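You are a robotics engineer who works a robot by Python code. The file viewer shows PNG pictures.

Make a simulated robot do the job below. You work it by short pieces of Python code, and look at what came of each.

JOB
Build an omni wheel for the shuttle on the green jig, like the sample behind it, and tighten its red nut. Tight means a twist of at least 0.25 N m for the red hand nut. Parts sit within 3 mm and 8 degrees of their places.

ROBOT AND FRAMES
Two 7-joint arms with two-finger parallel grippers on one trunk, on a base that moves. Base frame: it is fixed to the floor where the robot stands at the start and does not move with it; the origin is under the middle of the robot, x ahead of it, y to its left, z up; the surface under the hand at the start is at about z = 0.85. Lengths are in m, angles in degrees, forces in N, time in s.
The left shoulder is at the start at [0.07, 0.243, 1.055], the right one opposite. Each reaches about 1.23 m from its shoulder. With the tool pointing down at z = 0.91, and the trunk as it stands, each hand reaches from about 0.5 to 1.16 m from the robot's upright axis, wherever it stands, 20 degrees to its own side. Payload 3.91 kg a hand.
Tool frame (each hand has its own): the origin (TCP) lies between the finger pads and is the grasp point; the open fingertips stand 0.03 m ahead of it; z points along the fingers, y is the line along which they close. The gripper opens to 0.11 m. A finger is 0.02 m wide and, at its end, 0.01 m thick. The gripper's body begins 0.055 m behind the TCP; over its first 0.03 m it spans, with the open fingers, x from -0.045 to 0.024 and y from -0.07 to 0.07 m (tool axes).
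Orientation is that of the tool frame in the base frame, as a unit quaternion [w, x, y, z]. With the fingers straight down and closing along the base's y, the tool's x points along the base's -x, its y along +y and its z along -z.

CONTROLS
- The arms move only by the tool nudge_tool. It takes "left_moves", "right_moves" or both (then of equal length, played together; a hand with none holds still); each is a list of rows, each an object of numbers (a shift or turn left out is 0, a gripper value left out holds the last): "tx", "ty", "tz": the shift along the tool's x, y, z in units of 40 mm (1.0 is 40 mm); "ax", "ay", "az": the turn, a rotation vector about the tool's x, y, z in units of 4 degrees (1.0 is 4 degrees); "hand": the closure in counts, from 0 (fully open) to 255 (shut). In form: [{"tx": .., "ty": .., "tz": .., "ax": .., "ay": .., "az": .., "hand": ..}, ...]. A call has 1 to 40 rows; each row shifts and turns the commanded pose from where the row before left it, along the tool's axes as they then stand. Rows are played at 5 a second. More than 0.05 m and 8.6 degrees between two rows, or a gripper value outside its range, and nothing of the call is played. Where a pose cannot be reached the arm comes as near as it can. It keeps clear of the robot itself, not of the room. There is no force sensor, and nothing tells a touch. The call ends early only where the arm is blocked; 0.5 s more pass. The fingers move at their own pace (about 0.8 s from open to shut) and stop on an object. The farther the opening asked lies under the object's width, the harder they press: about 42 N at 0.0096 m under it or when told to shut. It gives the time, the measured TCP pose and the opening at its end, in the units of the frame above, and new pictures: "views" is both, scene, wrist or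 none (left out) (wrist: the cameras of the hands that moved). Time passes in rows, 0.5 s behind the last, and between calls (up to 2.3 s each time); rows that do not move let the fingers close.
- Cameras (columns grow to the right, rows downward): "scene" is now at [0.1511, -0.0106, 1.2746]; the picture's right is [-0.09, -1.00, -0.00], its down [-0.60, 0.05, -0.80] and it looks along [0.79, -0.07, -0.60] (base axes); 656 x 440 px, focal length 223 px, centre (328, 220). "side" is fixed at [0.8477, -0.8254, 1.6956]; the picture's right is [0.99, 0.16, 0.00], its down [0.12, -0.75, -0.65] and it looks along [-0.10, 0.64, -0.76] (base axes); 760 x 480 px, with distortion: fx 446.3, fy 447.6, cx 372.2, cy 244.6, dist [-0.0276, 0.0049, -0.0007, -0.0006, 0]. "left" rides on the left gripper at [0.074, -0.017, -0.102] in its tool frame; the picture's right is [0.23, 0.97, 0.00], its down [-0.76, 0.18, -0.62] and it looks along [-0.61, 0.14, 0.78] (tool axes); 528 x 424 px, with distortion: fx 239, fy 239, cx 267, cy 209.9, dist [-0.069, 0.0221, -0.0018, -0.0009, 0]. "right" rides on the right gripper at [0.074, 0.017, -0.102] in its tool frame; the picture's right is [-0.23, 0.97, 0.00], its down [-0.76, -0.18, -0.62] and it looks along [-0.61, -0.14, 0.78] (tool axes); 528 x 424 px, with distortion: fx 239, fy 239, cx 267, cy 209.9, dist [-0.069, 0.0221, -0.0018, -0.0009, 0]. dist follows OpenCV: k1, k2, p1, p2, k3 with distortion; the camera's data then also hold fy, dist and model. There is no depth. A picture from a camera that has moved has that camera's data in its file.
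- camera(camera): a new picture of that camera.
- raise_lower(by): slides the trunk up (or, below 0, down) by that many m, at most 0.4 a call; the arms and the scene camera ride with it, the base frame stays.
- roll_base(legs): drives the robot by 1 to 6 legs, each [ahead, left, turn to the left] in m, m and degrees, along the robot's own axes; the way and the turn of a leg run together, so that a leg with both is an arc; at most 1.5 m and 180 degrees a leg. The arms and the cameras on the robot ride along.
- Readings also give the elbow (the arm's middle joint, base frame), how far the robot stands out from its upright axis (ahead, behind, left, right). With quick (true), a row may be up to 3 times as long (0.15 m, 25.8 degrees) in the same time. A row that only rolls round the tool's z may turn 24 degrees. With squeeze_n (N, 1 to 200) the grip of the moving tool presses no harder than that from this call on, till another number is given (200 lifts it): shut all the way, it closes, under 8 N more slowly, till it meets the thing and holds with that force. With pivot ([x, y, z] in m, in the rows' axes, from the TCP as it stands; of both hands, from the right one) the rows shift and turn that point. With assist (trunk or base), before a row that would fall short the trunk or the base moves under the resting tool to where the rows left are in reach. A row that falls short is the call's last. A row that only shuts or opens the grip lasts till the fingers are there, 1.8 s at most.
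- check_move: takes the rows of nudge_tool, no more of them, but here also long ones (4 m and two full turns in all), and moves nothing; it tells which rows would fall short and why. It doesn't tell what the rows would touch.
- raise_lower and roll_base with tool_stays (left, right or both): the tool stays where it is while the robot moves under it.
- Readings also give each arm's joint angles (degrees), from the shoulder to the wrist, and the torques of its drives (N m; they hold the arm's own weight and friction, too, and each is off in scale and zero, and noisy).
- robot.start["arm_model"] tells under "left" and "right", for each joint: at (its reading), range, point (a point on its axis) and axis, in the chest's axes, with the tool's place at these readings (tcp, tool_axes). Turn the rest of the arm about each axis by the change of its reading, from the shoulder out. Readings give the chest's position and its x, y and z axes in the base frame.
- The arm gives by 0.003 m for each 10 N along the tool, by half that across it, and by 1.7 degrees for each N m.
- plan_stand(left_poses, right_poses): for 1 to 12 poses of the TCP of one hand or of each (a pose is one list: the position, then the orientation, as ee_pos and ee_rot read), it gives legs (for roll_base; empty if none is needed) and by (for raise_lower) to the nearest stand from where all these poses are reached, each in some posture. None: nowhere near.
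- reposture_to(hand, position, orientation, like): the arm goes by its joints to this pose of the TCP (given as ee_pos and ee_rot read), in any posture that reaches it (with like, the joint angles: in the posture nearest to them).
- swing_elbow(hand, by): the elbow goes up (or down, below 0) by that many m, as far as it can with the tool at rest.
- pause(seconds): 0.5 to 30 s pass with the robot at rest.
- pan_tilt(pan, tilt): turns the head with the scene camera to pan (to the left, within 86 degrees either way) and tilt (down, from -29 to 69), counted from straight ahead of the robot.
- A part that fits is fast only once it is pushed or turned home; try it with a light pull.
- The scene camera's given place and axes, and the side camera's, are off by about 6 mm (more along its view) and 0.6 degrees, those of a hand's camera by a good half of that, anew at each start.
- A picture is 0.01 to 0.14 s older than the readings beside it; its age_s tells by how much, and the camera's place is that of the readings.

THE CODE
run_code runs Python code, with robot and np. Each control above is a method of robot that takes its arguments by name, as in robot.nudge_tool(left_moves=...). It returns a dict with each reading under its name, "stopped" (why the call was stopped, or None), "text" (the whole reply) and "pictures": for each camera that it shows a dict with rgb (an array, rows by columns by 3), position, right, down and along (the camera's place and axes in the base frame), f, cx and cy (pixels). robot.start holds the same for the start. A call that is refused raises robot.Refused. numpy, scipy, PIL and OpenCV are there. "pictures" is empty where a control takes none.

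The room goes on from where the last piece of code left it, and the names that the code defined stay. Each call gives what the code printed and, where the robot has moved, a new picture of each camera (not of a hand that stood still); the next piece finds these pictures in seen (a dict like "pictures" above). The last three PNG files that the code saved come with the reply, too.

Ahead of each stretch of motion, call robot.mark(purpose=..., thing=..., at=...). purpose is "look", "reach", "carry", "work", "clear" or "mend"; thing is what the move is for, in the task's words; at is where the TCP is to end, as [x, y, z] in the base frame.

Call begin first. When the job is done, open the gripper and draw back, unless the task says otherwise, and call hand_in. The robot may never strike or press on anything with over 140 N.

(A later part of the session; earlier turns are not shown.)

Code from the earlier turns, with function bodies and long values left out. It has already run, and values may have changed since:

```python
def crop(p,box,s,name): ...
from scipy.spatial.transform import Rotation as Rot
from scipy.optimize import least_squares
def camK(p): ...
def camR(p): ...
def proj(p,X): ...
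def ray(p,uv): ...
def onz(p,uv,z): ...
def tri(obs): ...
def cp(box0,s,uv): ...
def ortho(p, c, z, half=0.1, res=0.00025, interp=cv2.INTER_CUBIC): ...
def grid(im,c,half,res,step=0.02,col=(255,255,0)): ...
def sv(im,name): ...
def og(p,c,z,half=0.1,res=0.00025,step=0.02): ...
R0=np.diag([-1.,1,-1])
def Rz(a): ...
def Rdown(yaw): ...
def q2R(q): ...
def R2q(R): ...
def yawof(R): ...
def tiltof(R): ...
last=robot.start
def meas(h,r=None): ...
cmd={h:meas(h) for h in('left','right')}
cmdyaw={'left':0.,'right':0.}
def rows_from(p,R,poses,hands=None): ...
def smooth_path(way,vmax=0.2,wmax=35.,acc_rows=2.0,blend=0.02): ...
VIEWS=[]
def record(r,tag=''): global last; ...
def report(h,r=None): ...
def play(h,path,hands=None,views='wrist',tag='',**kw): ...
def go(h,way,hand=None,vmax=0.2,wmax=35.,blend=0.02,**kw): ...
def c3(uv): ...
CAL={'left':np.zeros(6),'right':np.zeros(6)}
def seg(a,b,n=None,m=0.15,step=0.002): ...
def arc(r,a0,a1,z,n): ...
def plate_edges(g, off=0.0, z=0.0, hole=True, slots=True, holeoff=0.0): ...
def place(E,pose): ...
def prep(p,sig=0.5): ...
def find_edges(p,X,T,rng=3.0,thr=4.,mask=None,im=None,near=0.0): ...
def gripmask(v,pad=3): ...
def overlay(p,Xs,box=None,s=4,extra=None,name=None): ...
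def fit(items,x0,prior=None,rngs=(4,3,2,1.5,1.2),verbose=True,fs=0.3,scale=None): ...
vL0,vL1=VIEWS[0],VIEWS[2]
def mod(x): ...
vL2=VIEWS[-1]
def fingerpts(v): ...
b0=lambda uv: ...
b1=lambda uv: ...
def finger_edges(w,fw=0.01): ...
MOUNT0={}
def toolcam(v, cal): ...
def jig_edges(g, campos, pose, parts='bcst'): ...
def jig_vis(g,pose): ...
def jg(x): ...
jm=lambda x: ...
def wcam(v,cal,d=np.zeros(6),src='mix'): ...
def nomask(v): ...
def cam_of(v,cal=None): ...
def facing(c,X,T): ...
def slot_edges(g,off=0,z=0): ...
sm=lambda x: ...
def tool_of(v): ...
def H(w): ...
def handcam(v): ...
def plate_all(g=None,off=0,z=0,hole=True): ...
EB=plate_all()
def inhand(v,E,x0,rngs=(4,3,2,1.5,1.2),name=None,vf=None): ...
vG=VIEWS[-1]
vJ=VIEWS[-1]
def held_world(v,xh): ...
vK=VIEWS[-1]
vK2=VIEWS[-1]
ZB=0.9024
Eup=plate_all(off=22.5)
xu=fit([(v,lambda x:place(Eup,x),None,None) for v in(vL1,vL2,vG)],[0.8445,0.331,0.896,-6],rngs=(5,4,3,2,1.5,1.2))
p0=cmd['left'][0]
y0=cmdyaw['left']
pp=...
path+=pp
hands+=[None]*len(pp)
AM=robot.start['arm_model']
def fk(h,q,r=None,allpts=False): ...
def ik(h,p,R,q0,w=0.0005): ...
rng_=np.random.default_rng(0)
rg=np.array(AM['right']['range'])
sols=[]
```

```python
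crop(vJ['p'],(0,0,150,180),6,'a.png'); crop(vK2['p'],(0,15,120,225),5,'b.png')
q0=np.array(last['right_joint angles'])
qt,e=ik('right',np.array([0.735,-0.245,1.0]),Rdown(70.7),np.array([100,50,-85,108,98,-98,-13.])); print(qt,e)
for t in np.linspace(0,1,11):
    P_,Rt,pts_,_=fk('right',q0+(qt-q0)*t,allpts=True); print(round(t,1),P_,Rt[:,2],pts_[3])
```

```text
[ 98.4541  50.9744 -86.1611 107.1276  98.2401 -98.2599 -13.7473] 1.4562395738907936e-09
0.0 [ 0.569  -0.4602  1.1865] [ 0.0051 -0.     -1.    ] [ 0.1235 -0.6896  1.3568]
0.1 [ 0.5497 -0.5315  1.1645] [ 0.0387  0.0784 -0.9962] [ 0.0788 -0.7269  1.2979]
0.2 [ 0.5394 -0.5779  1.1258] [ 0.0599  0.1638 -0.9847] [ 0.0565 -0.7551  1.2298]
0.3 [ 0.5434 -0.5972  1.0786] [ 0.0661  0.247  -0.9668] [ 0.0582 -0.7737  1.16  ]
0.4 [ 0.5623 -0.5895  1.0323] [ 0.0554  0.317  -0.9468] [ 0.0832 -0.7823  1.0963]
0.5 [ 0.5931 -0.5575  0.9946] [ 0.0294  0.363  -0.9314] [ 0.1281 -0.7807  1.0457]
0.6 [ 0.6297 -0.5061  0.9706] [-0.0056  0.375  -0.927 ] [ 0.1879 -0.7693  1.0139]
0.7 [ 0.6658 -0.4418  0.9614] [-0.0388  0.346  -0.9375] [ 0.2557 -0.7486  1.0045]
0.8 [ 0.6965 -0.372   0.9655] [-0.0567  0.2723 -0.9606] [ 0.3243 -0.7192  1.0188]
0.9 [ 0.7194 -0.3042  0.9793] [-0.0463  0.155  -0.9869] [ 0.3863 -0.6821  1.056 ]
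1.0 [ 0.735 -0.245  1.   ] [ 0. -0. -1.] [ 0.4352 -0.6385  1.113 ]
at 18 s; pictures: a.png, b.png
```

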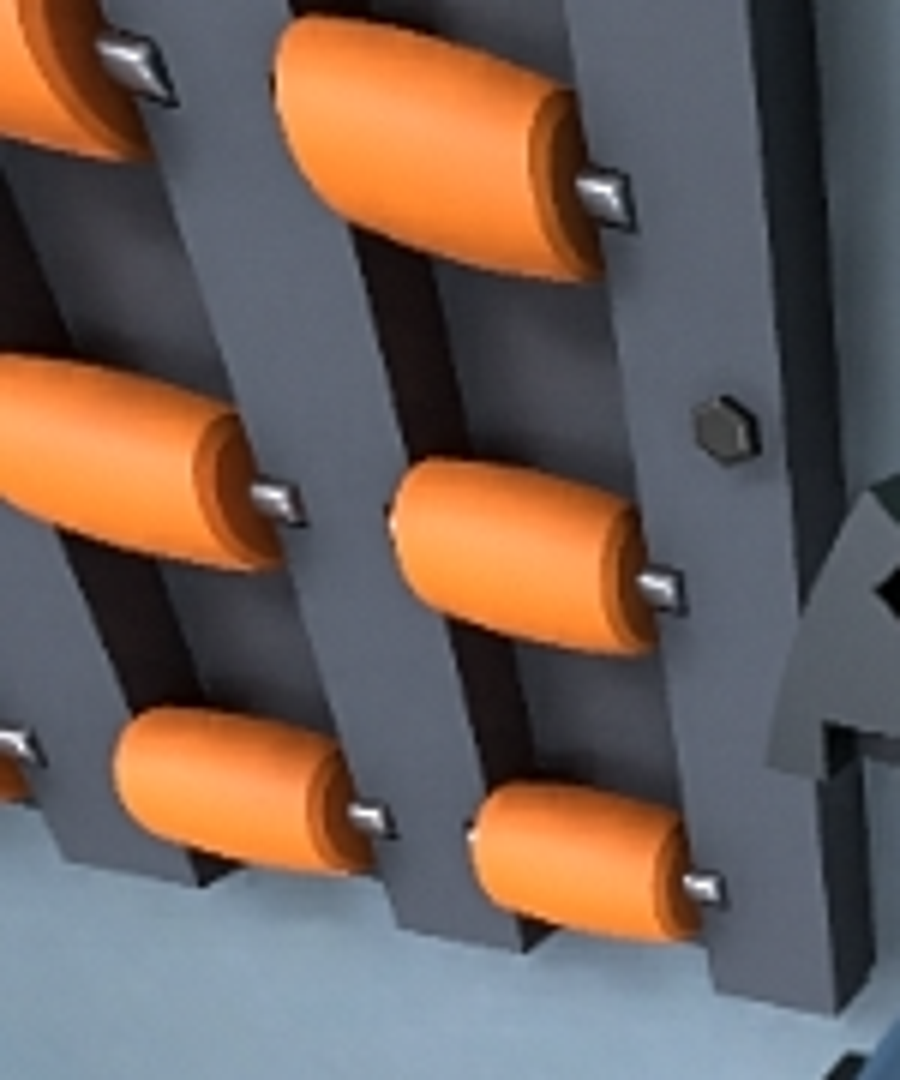

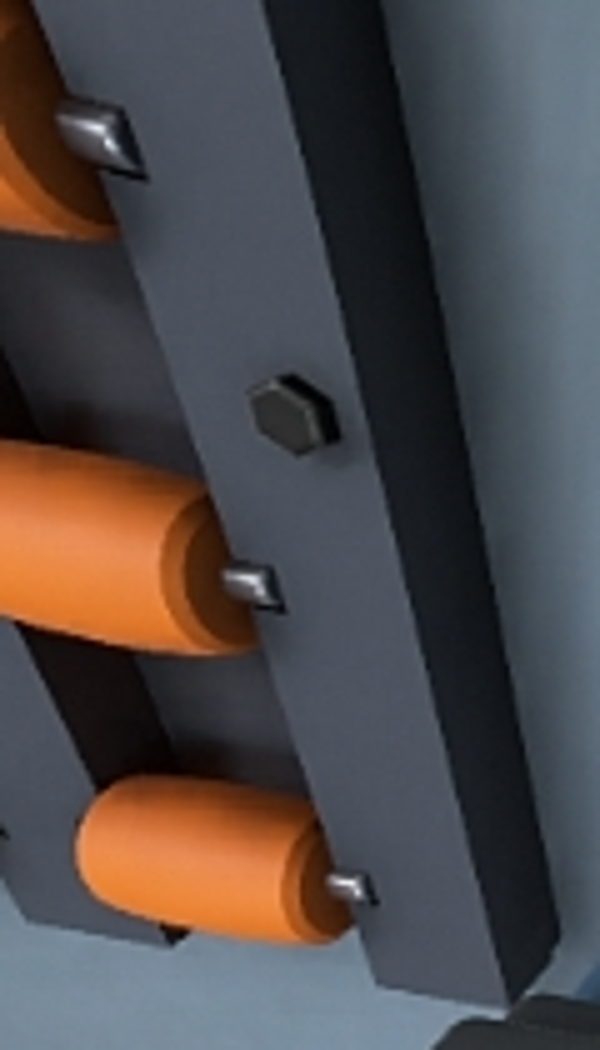

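```python
RO=dict(r0=0.013,r1=0.0115,hl=0.0165,ch=0.0015,cr=0.0015,rp=0.002,lp=0.0225)
def roller_local(g,C,pins=False):
    """axis along local y; C = camera in local coords. returns X,T,vis,kind(0 silhouette,1 shading,2 pin)"""
    r0,r1,hl,ch,cr=g['r0'],g['r1'],g['hl'],g['ch'],g['cr']; hb=hl-ch
    rho=np.hypot(C[0],C[2]); th0=np.arctan2(C[2],C[0])
    s=np.linspace(-hb*0.93,hb*0.93,15); r=r0-(r0-r1)*(s/hb)**2; dr=-2*(r0-r1)*s/hb**2
    Xs,Ts,V,K=[],[],[],[]
    cs=np.clip((r+dr*(C[1]-s))/rho,-1,1)
    for sg in(-1,1):
        th=th0+sg*np.arccos(cs)
        Xs.append(np.c_[r*np.cos(th),s,r*np.sin(th)]); Ts.append(np.c_[dr*np.cos(th),np.ones_like(s),dr*np.sin(th)]); V.append(np.abs(cs)<1); K.append(np.zeros(len(s)))
    th=np.radians(np.arange(0,360,7.5)); u=np.c_[np.cos(th),0*th,np.sin(th)]; t=np.c_[-np.sin(th),0*th,np.cos(th)]; ey=np.array([0,1.,0])
    for sg in(-1,1):
        nb=u+ey*sg*2*(r0-r1)/hb; nc=u*ch+ey*sg*cr; nf=0*u+ey*sg
        for rr,ss,na,nb_ in((r1,sg*hb,nb,nc),(r1-cr,sg*hl,nc,nf)):
            X=u*rr+ey*ss; d=C-X; fa=(na*d).sum(1)>0; fb=(nb_*d).sum(1)>0
            Xs.append(X); Ts.append(t); V.append(fa|fb); K.append((fa&fb)*1.)
    if pins:
        s=np.linspace(hl+0.0012,g['lp']-0.001,4)
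        for e in(-1,1):
            for sg in(-1,1):
                th=th0+sg*np.arccos(g['rp']/rho)
                X=np.c_[np.full(4,g['rp']*np.cos(th)),e*s,np.full(4,g['rp']*np.sin(th))]
                Xs.append(X); Ts.append(np.tile(ey,(4,1))); V.append(np.full(4,e*C[1]>hl)); K.append(np.full(4,2.))
    return np.vstack(Xs),np.vstack(Ts),np.concatenate(V),np.concatenate(K)
def roller_R(pose): return Rz(pose[3])@(Rot.from_euler('x',pose[4],degrees=True).as_matrix() if len(pose)>4 else np.eye(3))
def roller(g,pose,C,pins=False):
    M=roller_R(pose); o=np.array(pose[:3])
    X,T,V,K=roller_local(g,M.T@(C-o),pins)
    return X@M.T+o,T@M.T,V,K
def tray_pos(t,i,j):  # i: row (0 near the robot), j: column (0 at the jig's side)
    return np.r_[t[:2],t[2]]+Rz(t[3])@np.array([(i-1.5)*t[4],-(j-1.5)*t[5],0])
def rail_ok(t,C,X,zr):
    # not hidden by the rails (top at zr)
    k=(zr-X[:,2])/(C[2]-X[:,2]); Q=X+(C-X)*k[:,None]; ql=(Q-t[:3])@Rz(t[3])
    dy=np.abs((ql[:,1]/t[5]+2)%1-0.5)*t[5]
    return (k<0)|(dy<0.0165)
def tray_item(v,cells,gfn,tfn,cf=None,kinds=(0,1)):
    def m(x,full=False):
        c=cf(x) if cf else cam_of(v); t=tfn(x)
        E=[roller(gfn(x),np.r_[tray_pos(t,i,j),t[3]],c['position']) for i,j in cells]
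        E=[np.concatenate([e[k] for e in E]) for k in range(4)]
        m.last=(E,t)
        return E[0],E[1]
    def vf(c,X,T):
        E,t=m.last; return E[2]&np.isin(E[3],kinds)&rail_ok(t,c['position'],X,t[2]+0.003)
    return (v,m,cf,vf)
print(tri([(cam_of(vJ),cp((0,0),6,(581,885))),(cam_of(vK2),cp((0,15),5,(210,860)))]),tri([(cam_of(vJ),cp((0,0),6,(522,556))),(cam_of(vK),(71,101))]))
rk=['r0','r1','hl','ch','cr']
gfn=lambda x:dict(RO,**dict(zip(rk,x[6:11]))); tfn=lambda x:x[:6]
xt0=np.r_[0.658,-0.305,0.872,-19.3,0.053,0.059,[RO[k] for k in rk]]
it=tray_item(vJ,[(i,j) for i in(1,2,3) for j in(0,1)],gfn,tfn)
X,T=it[1](xt0); overlay(cam_of(vJ),[X[it[3](cam_of(vJ),X,T)]],box=(0,0,150,180),s=5,name='a.png');
```

```text
(array([ 0.7654, -0.2636,  0.859 ]), [array([-1.5, -1.6]), array([2.3, 1.8])]) (array([ 0.7136, -0.2651,  0.8272]), [array([-0.6, -0.8]), array([0.7, 0.8])])
at 18 s; pictures: a.png
```

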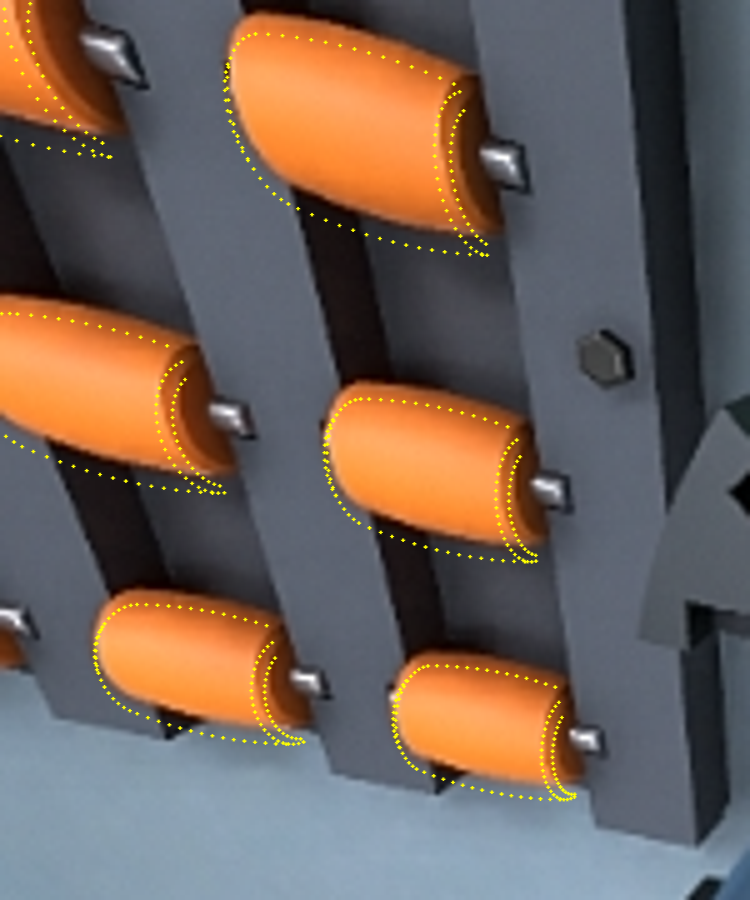

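```python
xt0[:2]+=[-0.0035,0.001]
vR0=VIEWS[1]
its=[tray_item(vJ,[(i,j) for i in(1,2,3) for j in(0,1)],gfn,tfn),tray_item(vK,[(i,j) for i in(1,2,3) for j in(0,1)],gfn,tfn),tray_item(vK2,[(2,0),(3,0)],gfn,tfn),tray_item(vL0,[(i,j) for i in range(4) for j in(0,1)],gfn,tfn)]
xt=fit(its,xt0,rngs=(3,2,1.5,1.2)); print(xt*[1,1,1,1,1e3,1e3,1e3,1e3,1e3,1e3,1e3],fit.sd)
for it,n in zip((its[0],its[3]),'ab'):
    c=cam_of(it[0]); X,T=it[1](xt); overlay(c,[X[it[3](c,X,T)]],box=(0,0,150,180),s=5,name=n+'.png')
it=tray_item(vR0,[(i,j) for i in range(4) for j in range(4)],gfn,tfn); c=cam_of(vR0); X,T=it[1](xt); overlay(c,[X[it[3](c,X,T)][::2]],s=None,name='c.png');
```

```text
fit n [469, 412, 118, 640] med|r| [0.29, 0.26, 0.67, 0.14]
[  0.6548  -0.3064   0.8675 -19.4614  53.5466  59.3798  12.693   11.4208  15.5041   0.0371  -0.0534] [0.     0.0001 0.0001 0.0176 0.     0.     0.     0.     0.0001 0.0001 0.0001]
at 18 s; pictures: a.png, b.png, c.png
```

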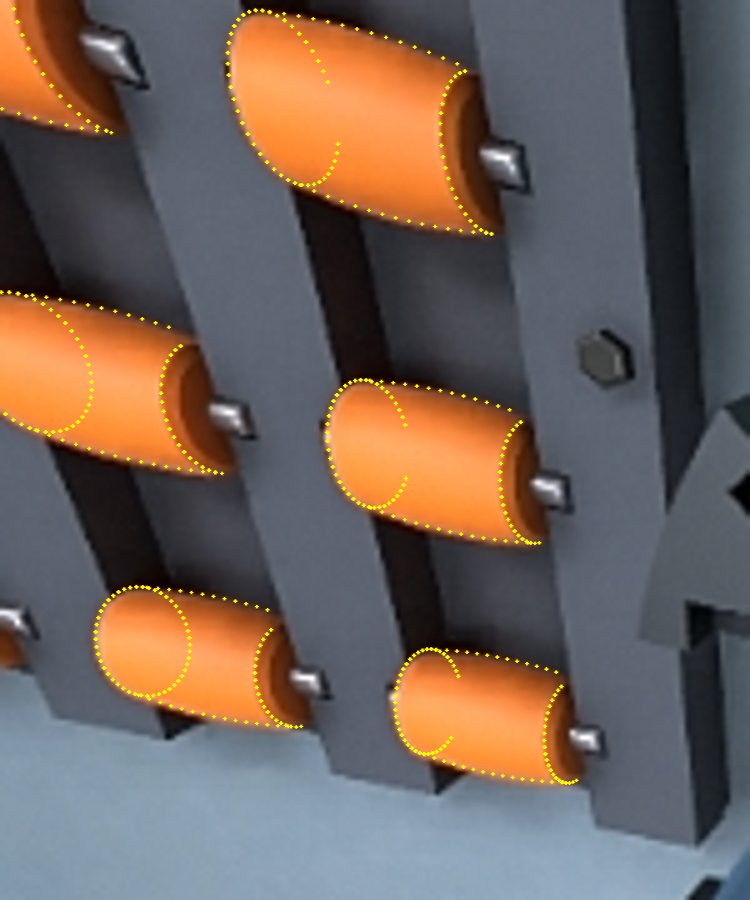

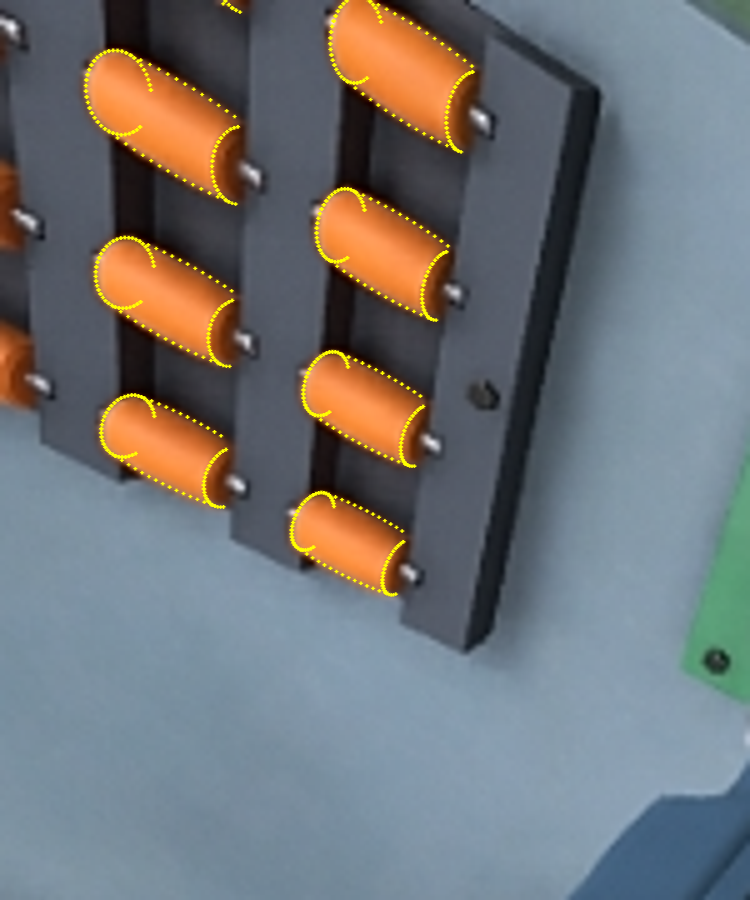

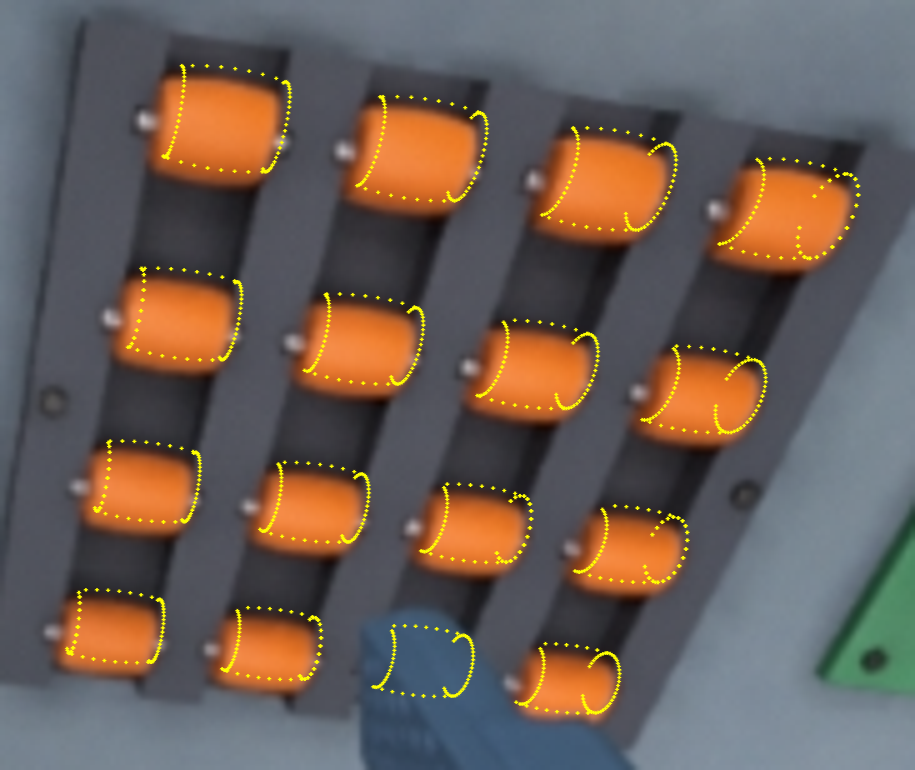

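```python
TR=xt[:6].copy(); print(tray_pos(TR,3,0))
robot.mark(purpose='reach',thing='roller 1',at=[0.760,-0.249,0.893])
tgt=np.array([0.758,-0.252,1.0]); 
qt,e=ik('right',tgt,Rdown(70.7),np.array([100,50,-85,108,98,-98,-13.]))
r=robot.reposture_to(hand='right',position=list(map(float,tgt)),orientation=R2q(Rdown(70.7)),like=[float(a) for a in qt])
cmd['right']=(tgt,Rdown(70.7)); cmdyaw['right']=70.7
record(r,'reposture'); report('right'); print(r['text'])
r=robot.camera(camera='right'); print(r.keys())
```

```text
[ 0.7602 -0.2492  0.8675]
right t 25.8 stop None pos [ 0.7576 -0.2525  1.0001] yaw 70.62 tilt [-0.13  0.19] err mm [-0.4 -0.5  0.1] w 0.1098
   q [96.1, 50.6, -82.5, 105.3, 96.8, -100.2, -15.1] tau [44.82, -0.87, 19.48, -2.4, 0.02, 0.34, 0.15]
t: 25.8
left_ee_pos: [0.8407, 0.331, 0.9623]
left_ee_rot: [-0.001, -0.132, 0.991, -0.002]
left_grip_width: 0.1018
left_joint angles: [99.9, 50.7, -93.0, 92.7, -83.8, 93.8, -122.9]
left_joint torques: [41.45, -3.79, 25.95, 0.74, 0.72, 0.55, 0.16]
left_elbow: [0.4379, 0.6389, 1.1206]
right_ee_pos: [0.7576, -0.2525, 1.0001]
right_ee_rot: [0.0, -0.578, 0.816, 0.002]
right_grip_width: 0.1098
right_joint angles: [96.1, 50.6, -82.5, 105.3, 96.8, -100.2, -15.1]
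right_joint torques: [44.82, -0.87, 19.48, -2.4, 0.02, 0.34, 0.15]
right_elbow: [0.4425, -0.6407, 1.1013]
trunk travel left (down, up): [-0.5, 0.44]
robot x, y, heading: [0.0041, -0.0018, -0.1]
stands out: [0.899, 0.27, 0.724, 0.724]
chest position: [0.0102, 0.0005, 1.0545]
chest axes: [[0.9999, 0.0, -0.0101], [0.0, 1.0, -0.0003], [0.0101, 0.0003, 0.9999]]
head pan, tilt: [-5.1, 36.8]
dict_keys(['stopped', 'text', 'taken', 'pictures'])
at 26 s; pictures: scene, right, side
```

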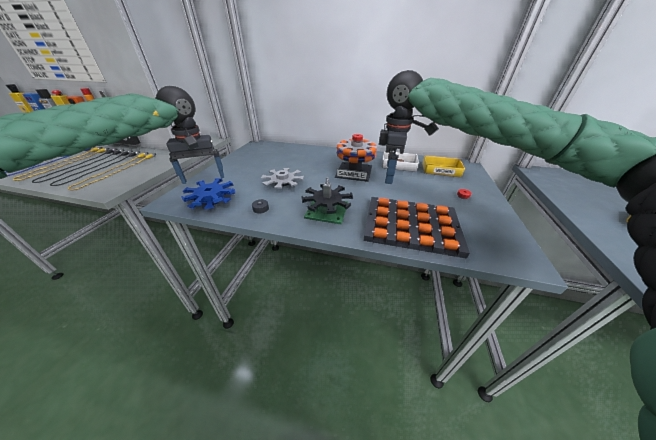

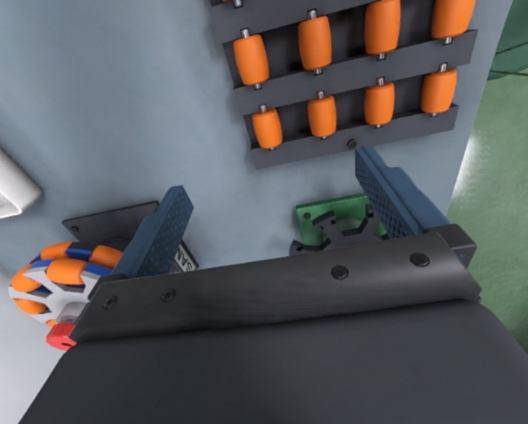

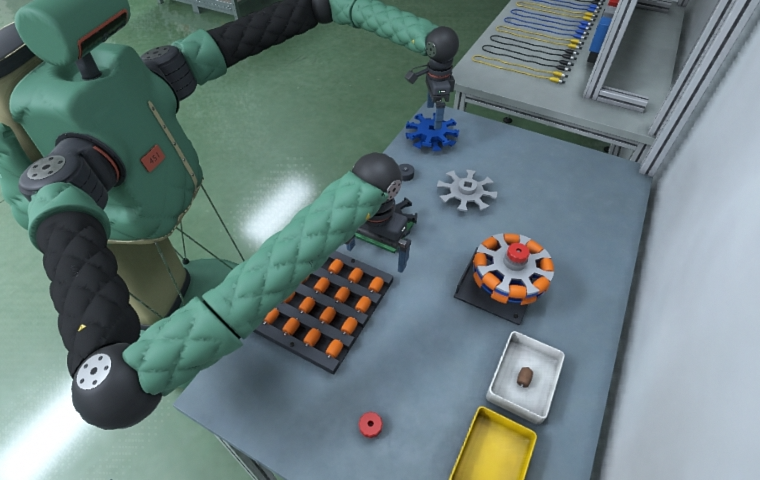

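```python
pos,R=meas('right')
vR1=dict(h='right',p=r['pictures']['right'],pos=pos,R=R,tag='over tray',w=last['right_grip_width']); VIEWS.append(vR1)
print(R.T@(vR1['p']['position']-pos))
def upd_mount(h):
    vs=[v for v in VIEWS if v['h']==h]
    Rm=Rot.from_matrix(np.array([camR(v['p'])@v['R'] for v in vs])).mean().as_matrix()
    print(h,'mount change deg',np.degrees(Rot.from_matrix(Rm@MOUNT0[h][0].T).as_rotvec()))
    return Rm
# the right mount mirrors the left one
Rl=upd_mount('left'); Rm=upd_mount('right'); Mi=np.diag([-1,1,1.])@Rl@np.diag([1,-1,1.])
print(np.degrees(Rot.from_matrix(Mi@Rm.T).as_rotvec()))
MOUNT0['right']=(Rot.from_matrix([Mi,Rm]).mean().as_matrix(),MOUNT0['right'][1])
for v in(vR0,vR1):
    c=fit([(nomask(v),lambda x:finger_edges(v['w']),lambda x:toolcam(v,x),None)],np.zeros(6),prior=lambda x:0.3*x/np.array([0.006]*3+[0.0035]*3),rngs=(7,5,3,2,1.5)); print(np.degrees(c[:3]),c[3:]*1e3,fit.sd)
CAL['right']=c.copy()
overlay(toolcam(v,c),[finger_edges(v['w'])[0]],box=(100,130,440,290),s=4,name='a.png');
RO.update(r0=0.0127,r1=0.0113,hl=0.017,ch=0.0015,cr=0.002)
g0=lambda x:RO
it=tray_item(vR1,[(i,j) for i in range(4) for j in range(2)],g0,tfn); c=cam_of(vR1); X,T=it[1](TR); overlay(c,[X[it[3](c,X,T)][::2],place(EB,[0.7525,-0.0626,ZB,-19.2])[0]],box=(220,0,490,260),s=4,name='b.png');
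```

```text
[ 0.0725  0.0162 -0.1009]
left mount change deg [ 0.0196 -0.0069 -0.0065]
right mount change deg [ 0.043  -0.0122  0.0065]
[-0.0188 -0.0284 -0.0479]
fit n [178] med|r| [0.23]
[-0.0315 -0.2841  0.3509] [ 0.9554 -3.7052 -1.6238] [0.0017 0.002  0.0013 0.0003 0.0002 0.0001]
fit n [143] med|r| [0.21]
[0.6906 0.2095 0.3779] [-0.7123 -1.903  -1.5521] [0.0035 0.0034 0.0012 0.0006 0.0005 0.0001]
at 26 s; pictures: a.png, b.png
```

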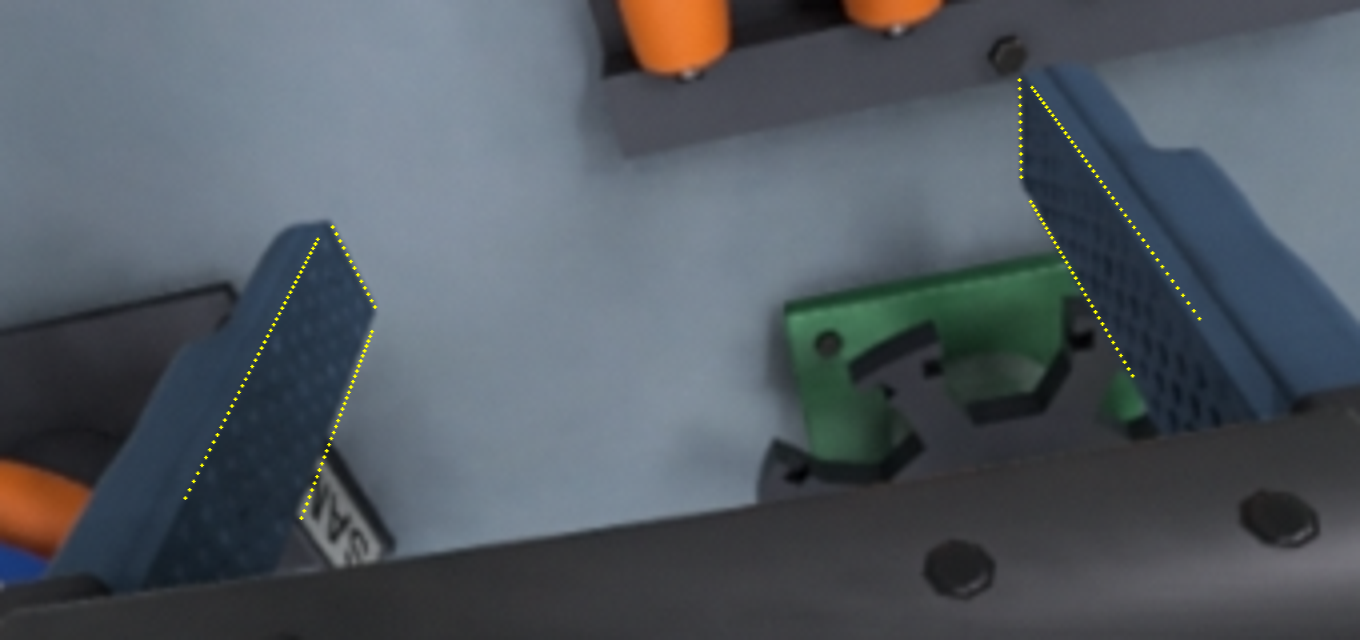

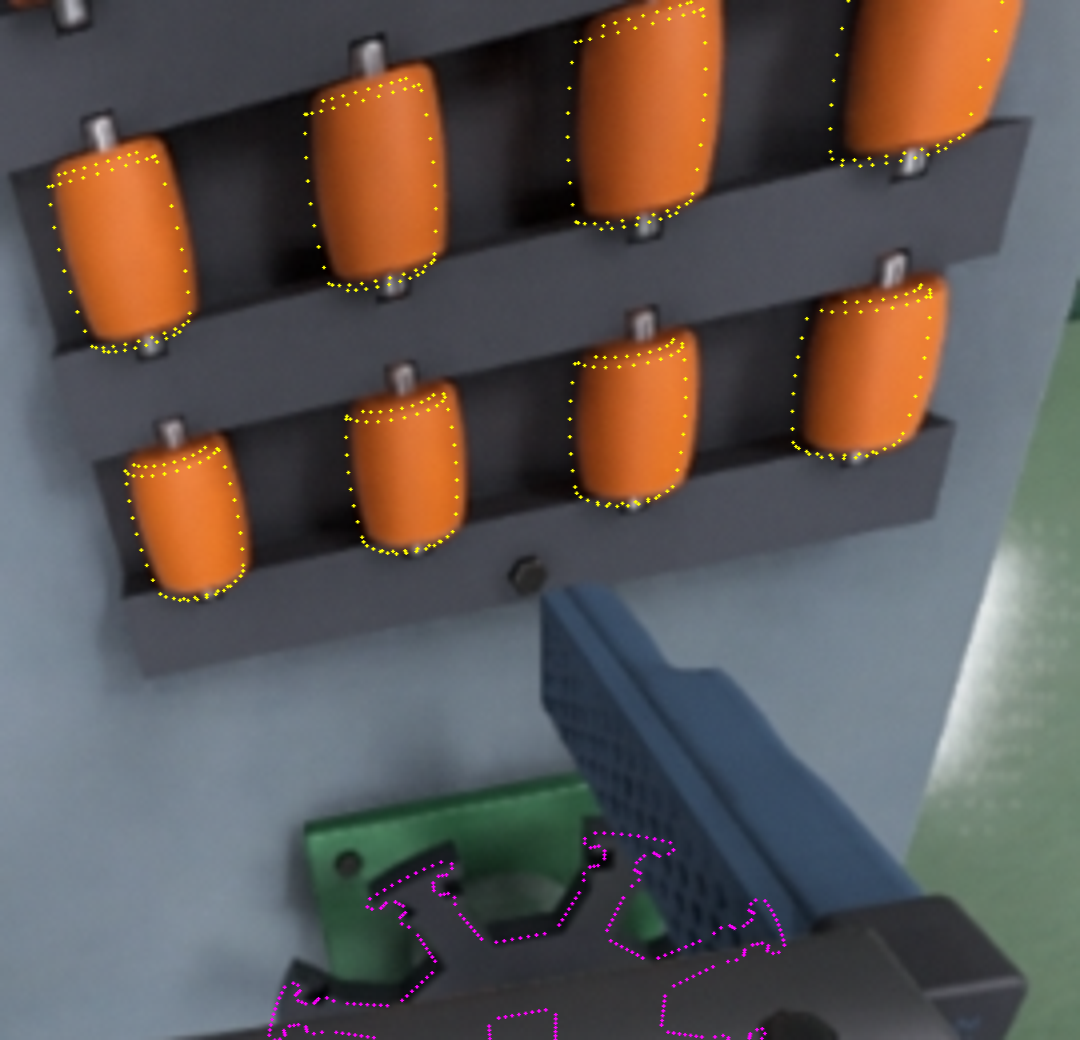

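```python
vs=[vR0,vR1]
x0=np.r_[np.radians([0.1,-0.1,0.35]),0.0005,-0.0033,-0.0016,TR,[0.0127,0.0113,0.017],np.zeros(12),0.7525,-0.0626,ZB,-19.2]
gfn2=lambda x:dict(RO,r0=x[12],r1=x[13],hl=x[14]); tfn2=lambda x:x[6:12]
items=[]
for i,v in enumerate(vs):
    cf=lambda x,i=i,v=v: wcam(v,x[:6],x[15+6*i:21+6*i])
    cells=[(a,b) for a in range(4) for b in range(4 if i==0 else 2)]
    items+=[tray_item(v,cells,gfn2,tfn2,cf,kinds=(0,)),(nomask(v),lambda x,v=v:finger_edges(v['w']),lambda x,v=v:toolcam(v,x[:6]),None)]
items.append((vR1,lambda x:place(EB,x[27:31]),cf,None))
pr=lambda x: 0.6*np.r_[x[:6]/np.array([0.006]*3+[0.0035]*3),x[15:27]/np.tile([0.002]*3+[0.0007]*3,2),(x[27:31]-x0[27:31])/[0.001,0.001,0.001,0.5]]
xa=fit(items,x0,prior=pr,rngs=(4,3,2,1.5))
print('cal',np.degrees(xa[:3]),xa[3:6]*1e3,'\n tray',xa[6:12],'roller',xa[12:15]*1e3,'plate',xa[27:31])
for i in range(2): d=xa[15+6*i:21+6*i]; print('  d',np.round(np.degrees(d[:3]),2),np.round(d[3:]*1e3,2))
it=items[2]; c=it[2](xa); X,T=it[1](xa); overlay(c,[X[it[3](c,X,T)],place(EB,xa[27:31])[0]],box=(220,0,490,260),s=4,name='b.png');
```

```text
fit n [725, 178, 417, 164, 63] med|r| [0.12, 0.31, 0.12, 0.22, 0.13]
cal [ 0.2217 -0.169   0.2724] [ 0.5023 -3.1598 -1.5333] 
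 tray [  0.6534  -0.3079   0.8668 -19.6928   0.0538   0.06  ] roller [12.9496 11.5717 16.4178] plate [  0.7522  -0.0614   0.9029 -19.4347]
  d [-0.01  0.06  0.01] [-0.22  0.26 -0.09]
  d [-0.07 -0.03  0.03] [ 0.36 -0.86 -0.15]
at 26 s; pictures: b.png
```

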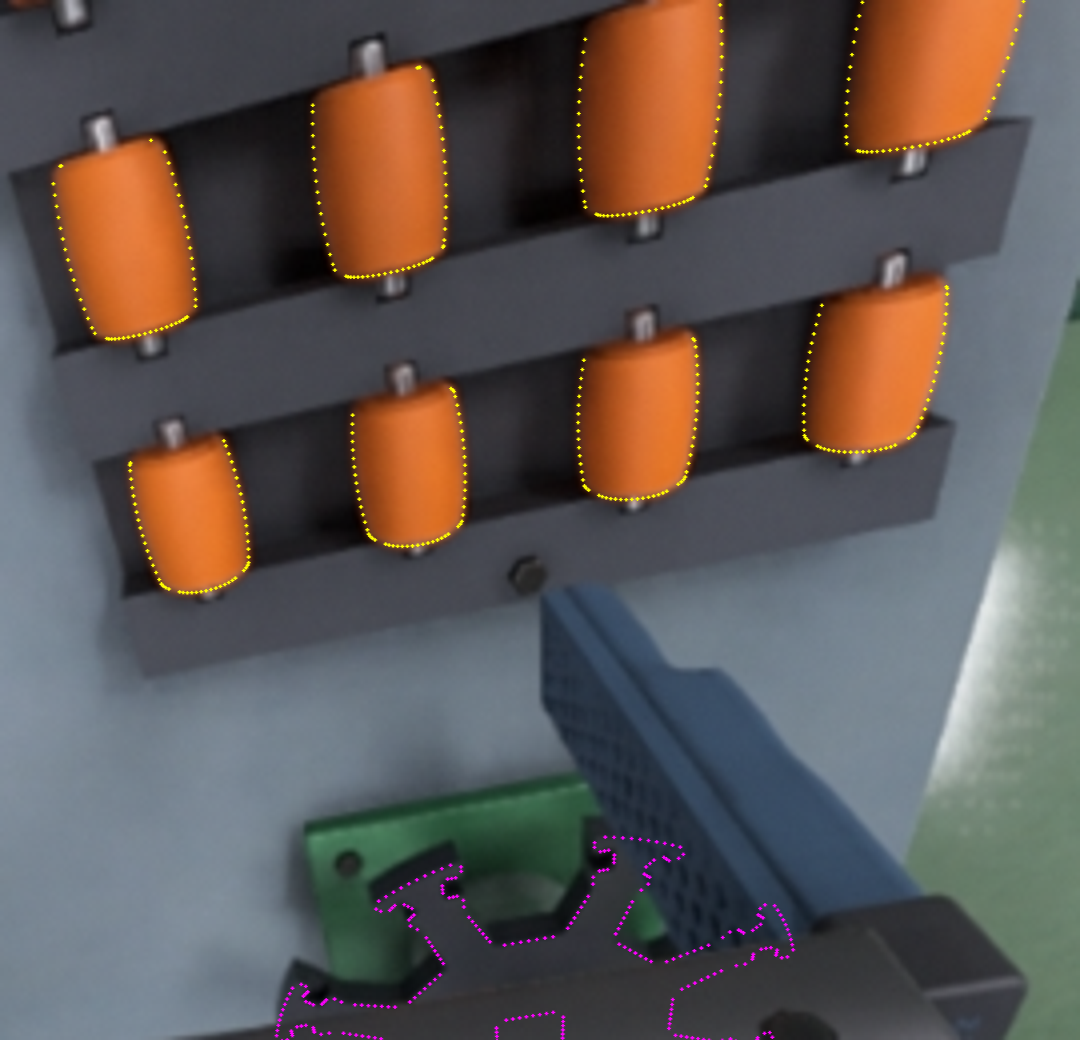

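```python
CAL['right']=xa[:6].copy(); TR=xa[6:12].copy(); RO.update(r0=xa[12],r1=xa[13],hl=xa[14])
for i,v in enumerate(vs): v['d']=xa[15+6*i:21+6*i].copy()
pe,Re=tool_of(vR1); off=pe-cmd['right'][0]; oy=yawof(Re)-cmdyaw['right']; print(off,oy)
pr_=tray_pos(TR,3,0); print(pr_)
r=go('right',[(pr_+[0,0,0.052]-off,TR[3]+90-oy)],hand=H(0.038),vmax=0.12,tag='over roller 1')
vR2=VIEWS[-1]; v=vR2; print(v['R'].T@(v['p']['position']-v['pos']))
it=tray_item(v,[(i,j) for i in range(1,4) for j in range(2)],g0,tfn); c=cam_of(v); X,T=it[1](TR)
overlay(c,[X[it[3](c,X,T)][::2],finger_edges(v['w'])[0]@R0@np.eye(3)@R0@tool_of(v)[1].T+tool_of(v)[0]],box=(180,0,440,260),s=4,name='a.png');
```

```text
[ 0.0006 -0.0008 -0.0006] -0.034509020763451304
[ 0.7597 -0.2503  0.8668]
right t 27.4 stop None pos [ 0.7602 -0.2494  0.9191] yaw 70.21 tilt [ 0.16 -0.03] err mm [ 1.11  0.1  -0.26] w 0.0383
   q [92.0, 51.1, -85.6, 106.8, 92.4, -94.9, -14.4] tau [44.77, 0.28, 19.81, -1.6, -0.05, 0.38, 0.09]
[ 0.0728  0.0177 -0.1011]
at 27 s; pictures: scene, right, side, a.png
```

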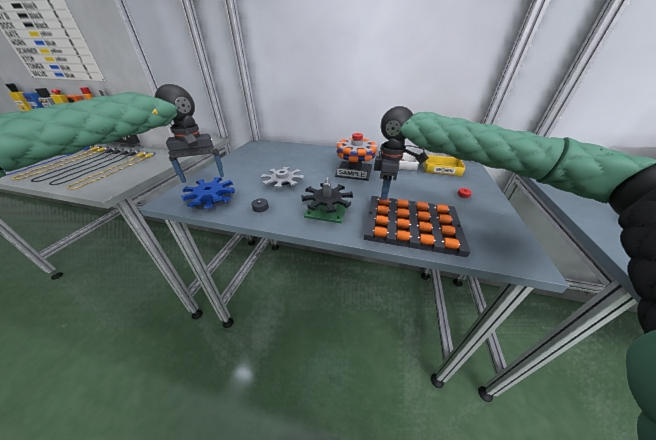

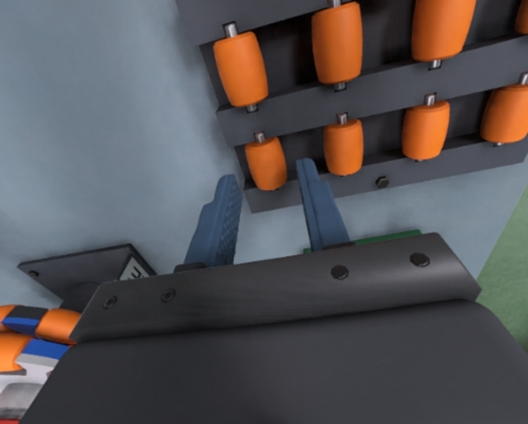

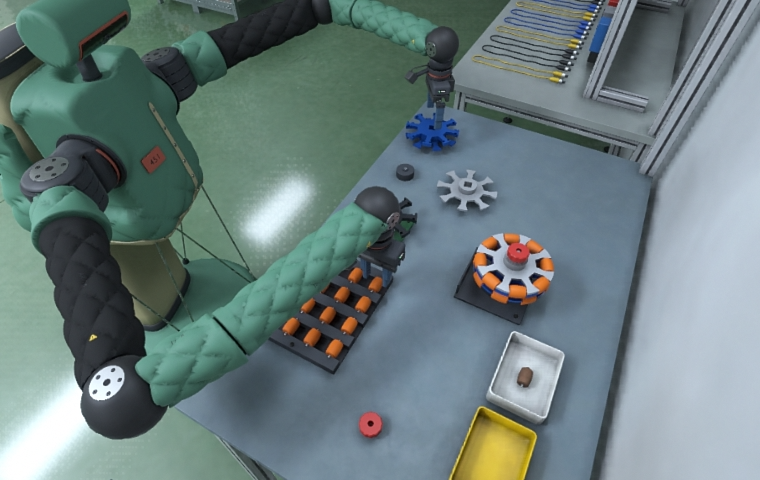

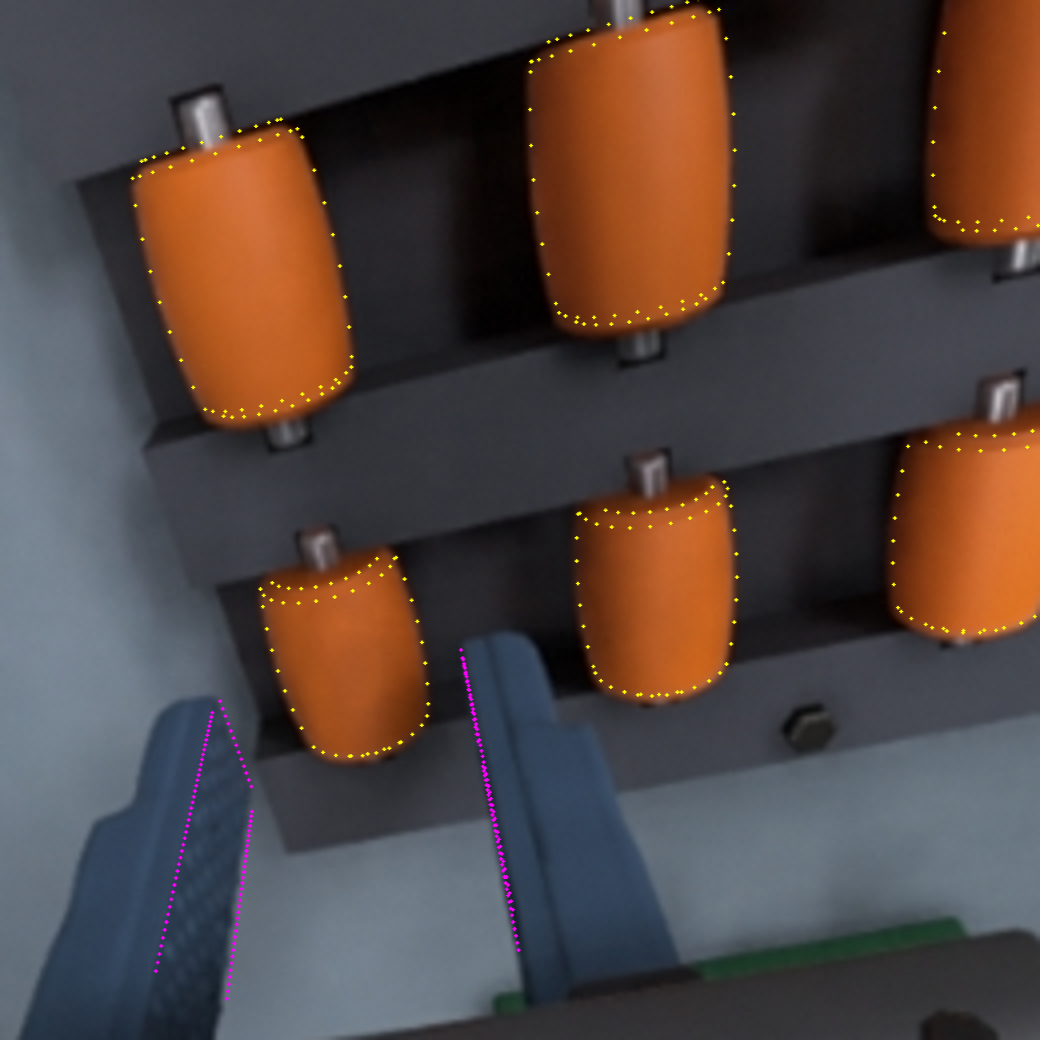

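```python
import time
t0=time.time()
vs=[vR0,vR1,vR2]
x0=np.r_[CAL['right'],TR,[RO[k] for k in('r0','r1','hl')],0.7525,-0.0626,ZB,-19.2,np.zeros(18)]
items=[]
for i,v in enumerate(vs):
    cf=lambda x,i=i,v=v: wcam(v,x[:6],x[19+6*i:25+6*i])
    cells=[(a,b) for a in range(4) for b in range(4 if i==0 else 2)]
    items+=[tray_item(v,cells,gfn2,tfn2,cf,kinds=(0,)),(nomask(v),lambda x,v=v:finger_edges(v['w']),lambda x,v=v:toolcam(v,x[:6]),None)]
    if i==1: items.append((vR1,lambda x:place(EB,x[15:19]),cf,None))
pr=lambda x: 0.6*np.r_[x[:6]/np.array([0.006]*3+[0.0035]*3),x[19:]/np.tile([0.002]*3+[0.0007]*3,3),(x[15:19]-x0[15:19])/[0.001,0.001,0.001,0.5]]
xa=fit(items,x0,prior=pr,rngs=(3,2,1.5))
print('cal',np.degrees(xa[:3]),xa[3:6]*1e3,'\n tray',xa[6:12],'roller',xa[12:15]*1e3,'plate',xa[15:19],time.time()-t0)
for i in range(3): d=xa[19+6*i:25+6*i]; print('  d',np.round(np.degrees(d[:3]),2),np.round(d[3:]*1e3,2))
CAL['right']=xa[:6].copy(); TR=xa[6:12].copy(); RO.update(r0=xa[12],r1=xa[13],hl=xa[14])
for i,v in enumerate(vs): v['d']=xa[19+6*i:25+6*i].copy()
pe,Re=tool_of(vR2); off=pe-cmd['right'][0]; oy=yawof(Re)-cmdyaw['right']; print(off,oy)
pr_=tray_pos(TR,3,0); print(pr_)
path=smooth_path([(cmd['right'][0],cmdyaw['right']),(pr_+[0,0,0.025]-off,TR[3]+90-oy)],vmax=0.06)
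hands=[None]*len(path)+[None,255]; path+=[path[-1]]*2
r=play('right',path,hands,tag='grip roller 1',squeeze_n=20)
vR3=VIEWS[-1]; crop(vR3['p'],(210,120,330,240),8,'a.png')
```

```text
fit n [718, 178, 411, 165, 62, 373, 155] med|r| [0.12, 0.29, 0.11, 0.27, 0.13, 0.12, 0.56]
cal [ 0.2769 -0.3574  0.3871] [ 1.0773 -3.0081 -1.5401] 
 tray [  0.6533  -0.3075   0.8662 -19.8745   0.0539   0.0601] roller [12.9882 11.6049 16.6849] plate [  0.7528  -0.0613   0.9029 -19.3614] 55.09488534927368
  d [0.07 0.07 0.04] [-0.48  0.62 -0.05]
  d [-0.03 -0.06  0.05] [ 0.64 -0.55 -0.36]
  d [-0.03  0.09  0.03] [-0.3  -0.71  0.16]
[ 0.0007  0.0002 -0.0005] -0.10656375815338492
[ 0.76   -0.2501  0.8662]
right t 30.1 stop None pos [ 0.7584 -0.2498  0.8921] yaw 70.21 tilt [-0.32  0.06] err mm [-0.9   0.47  0.43] w 0.0239
   q [90.0, 51.2, -86.0, 106.9, 90.9, -93.6, -14.5] tau [46.02, 1.43, 20.59, -1.39, 0.02, 0.35, 0.2]
at 30 s; pictures: scene, right, side, a.png
```

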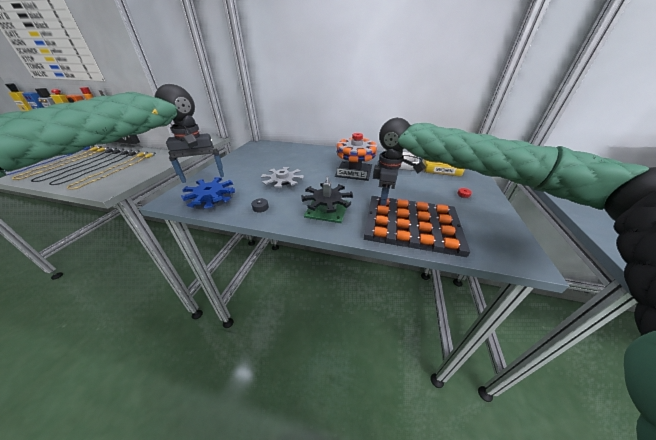

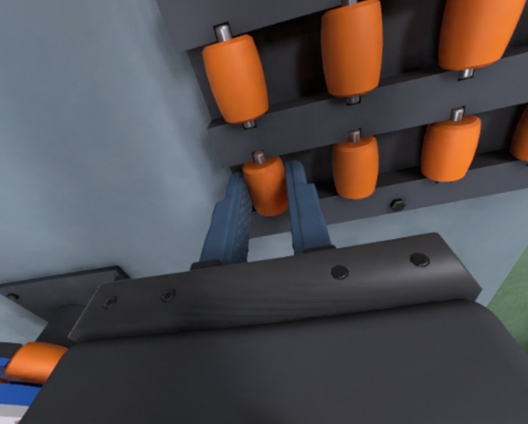

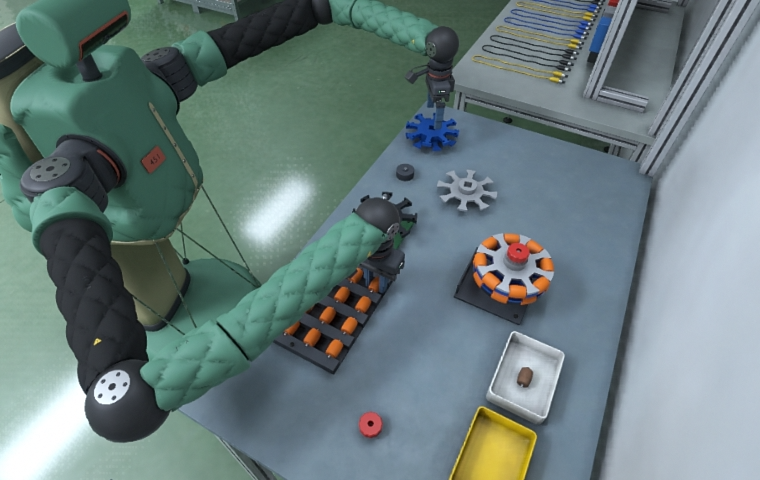

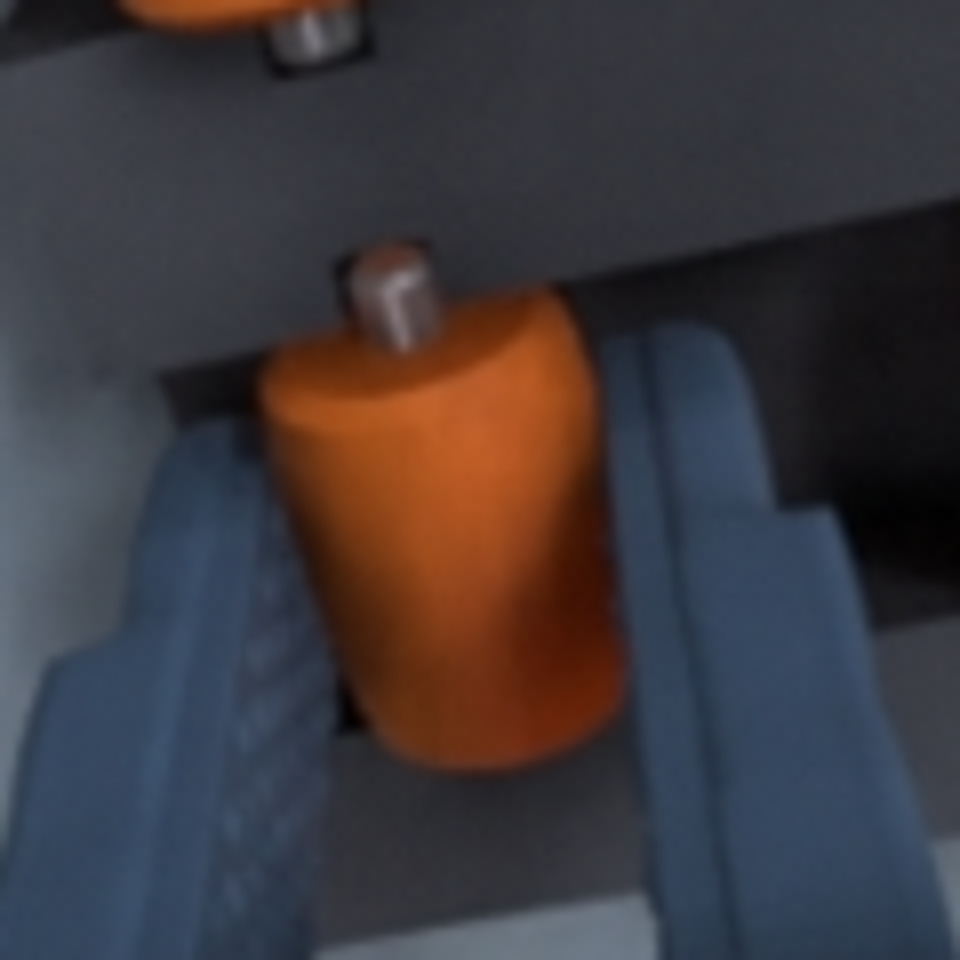

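```python
def tray_in_hand(v,cells):
    hc=handcam(v); p,R=tool_of(v); Mh=R@R0
    t0=np.r_[Mh.T@(TR[:3]-p),TR[3]-yawof(R)]
    it=tray_item(v,cells,g0,lambda x:np.r_[x[:4],TR[4:]],lambda x:hc,kinds=(0,))
    x=fit([it],t0,rngs=(3,2,1.5)); return np.r_[x,TR[4:]],np.r_[t0,TR[4:]]
th,th0=tray_in_hand(vR3,[(2,0),(1,0),(3,1),(2,1),(1,1)])
print('cell in hand: vision',tray_pos(th,3,0)*1e3,th[3],' readings',tray_pos(th0,3,0)*1e3,th0[3])
def roller_in_hand(v,z,x0=(0,0,-90,0),name=None,zsd=0.0002):
    hc=handcam(v); C=hc['position']
    def m(x):
        E=roller(RO,x,C,True); m.last=E; return E[0],E[1]
    def vf(c,X,T):
        E=m.last; 
        # hidden behind the finger on the camera's side, or pressed in the pads
        k=(C[1]-X[:,1]); near_pad=(np.abs(X[:,1])>v['w']/2-0.0006)
        return E[2]&(E[3]!=1)&~near_pad
    x=fit([(nomask(v),m,lambda x:hc,vf)],[x0[0],x0[1],z,x0[2],x0[3]],prior=lambda x:[(x[2]-z)/zsd,x[4]/3.],rngs=(3,2,1.5,1.2))
    print('roller in hand mm',np.round(x[:3]*1e3,2),'yaw,pitch',np.round(x[3:]+[90,0],2))
    if name: X,T=m(x); overlay(hc,[X[vf(hc,X,T)]],box=(225,130,310,230),s=9,name=name)
    return x
c_=tray_pos(th,3,0)
xr=roller_in_hand(vR3,c_[2],(c_[0],c_[1],-90,0),name='a.png')
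xr_free=roller_in_hand(vR3,c_[2],(c_[0],c_[1],-90,0),zsd=1)
hc=handcam(vR3); cc=tray_pos(th,2.5,0.5)
sv(og(hc,cc[:2],cc[2],0.06,0.00012,0.005),'b.png'); print([tray_pos(th,i,j) for i in(2,3) for j in(0,1)])
```

```text
fit n [247] med|r| [0.14]
cell in hand: vision [  0.2885  -0.4566 -25.3729] -90.0880982992908  readings [ -0.3471  -2.0929 -25.6308] -90.07332823953752
fit n [38] med|r| [0.18]
roller in hand mm [  1.01  -0.18 -25.37] yaw,pitch [-1.58 -0.39]
fit n [38] med|r| [0.21]
roller in hand mm [  0.44  -0.07 -24.66] yaw,pitch [-1.61 -0.68]
[array([ 0.0004,  0.0534, -0.0254]), array([-0.0598,  0.0535, -0.0254]), array([ 0.0003, -0.0005, -0.0254]), array([-0.0599, -0.0004, -0.0254])]
at 30 s; pictures: a.png, b.png
```

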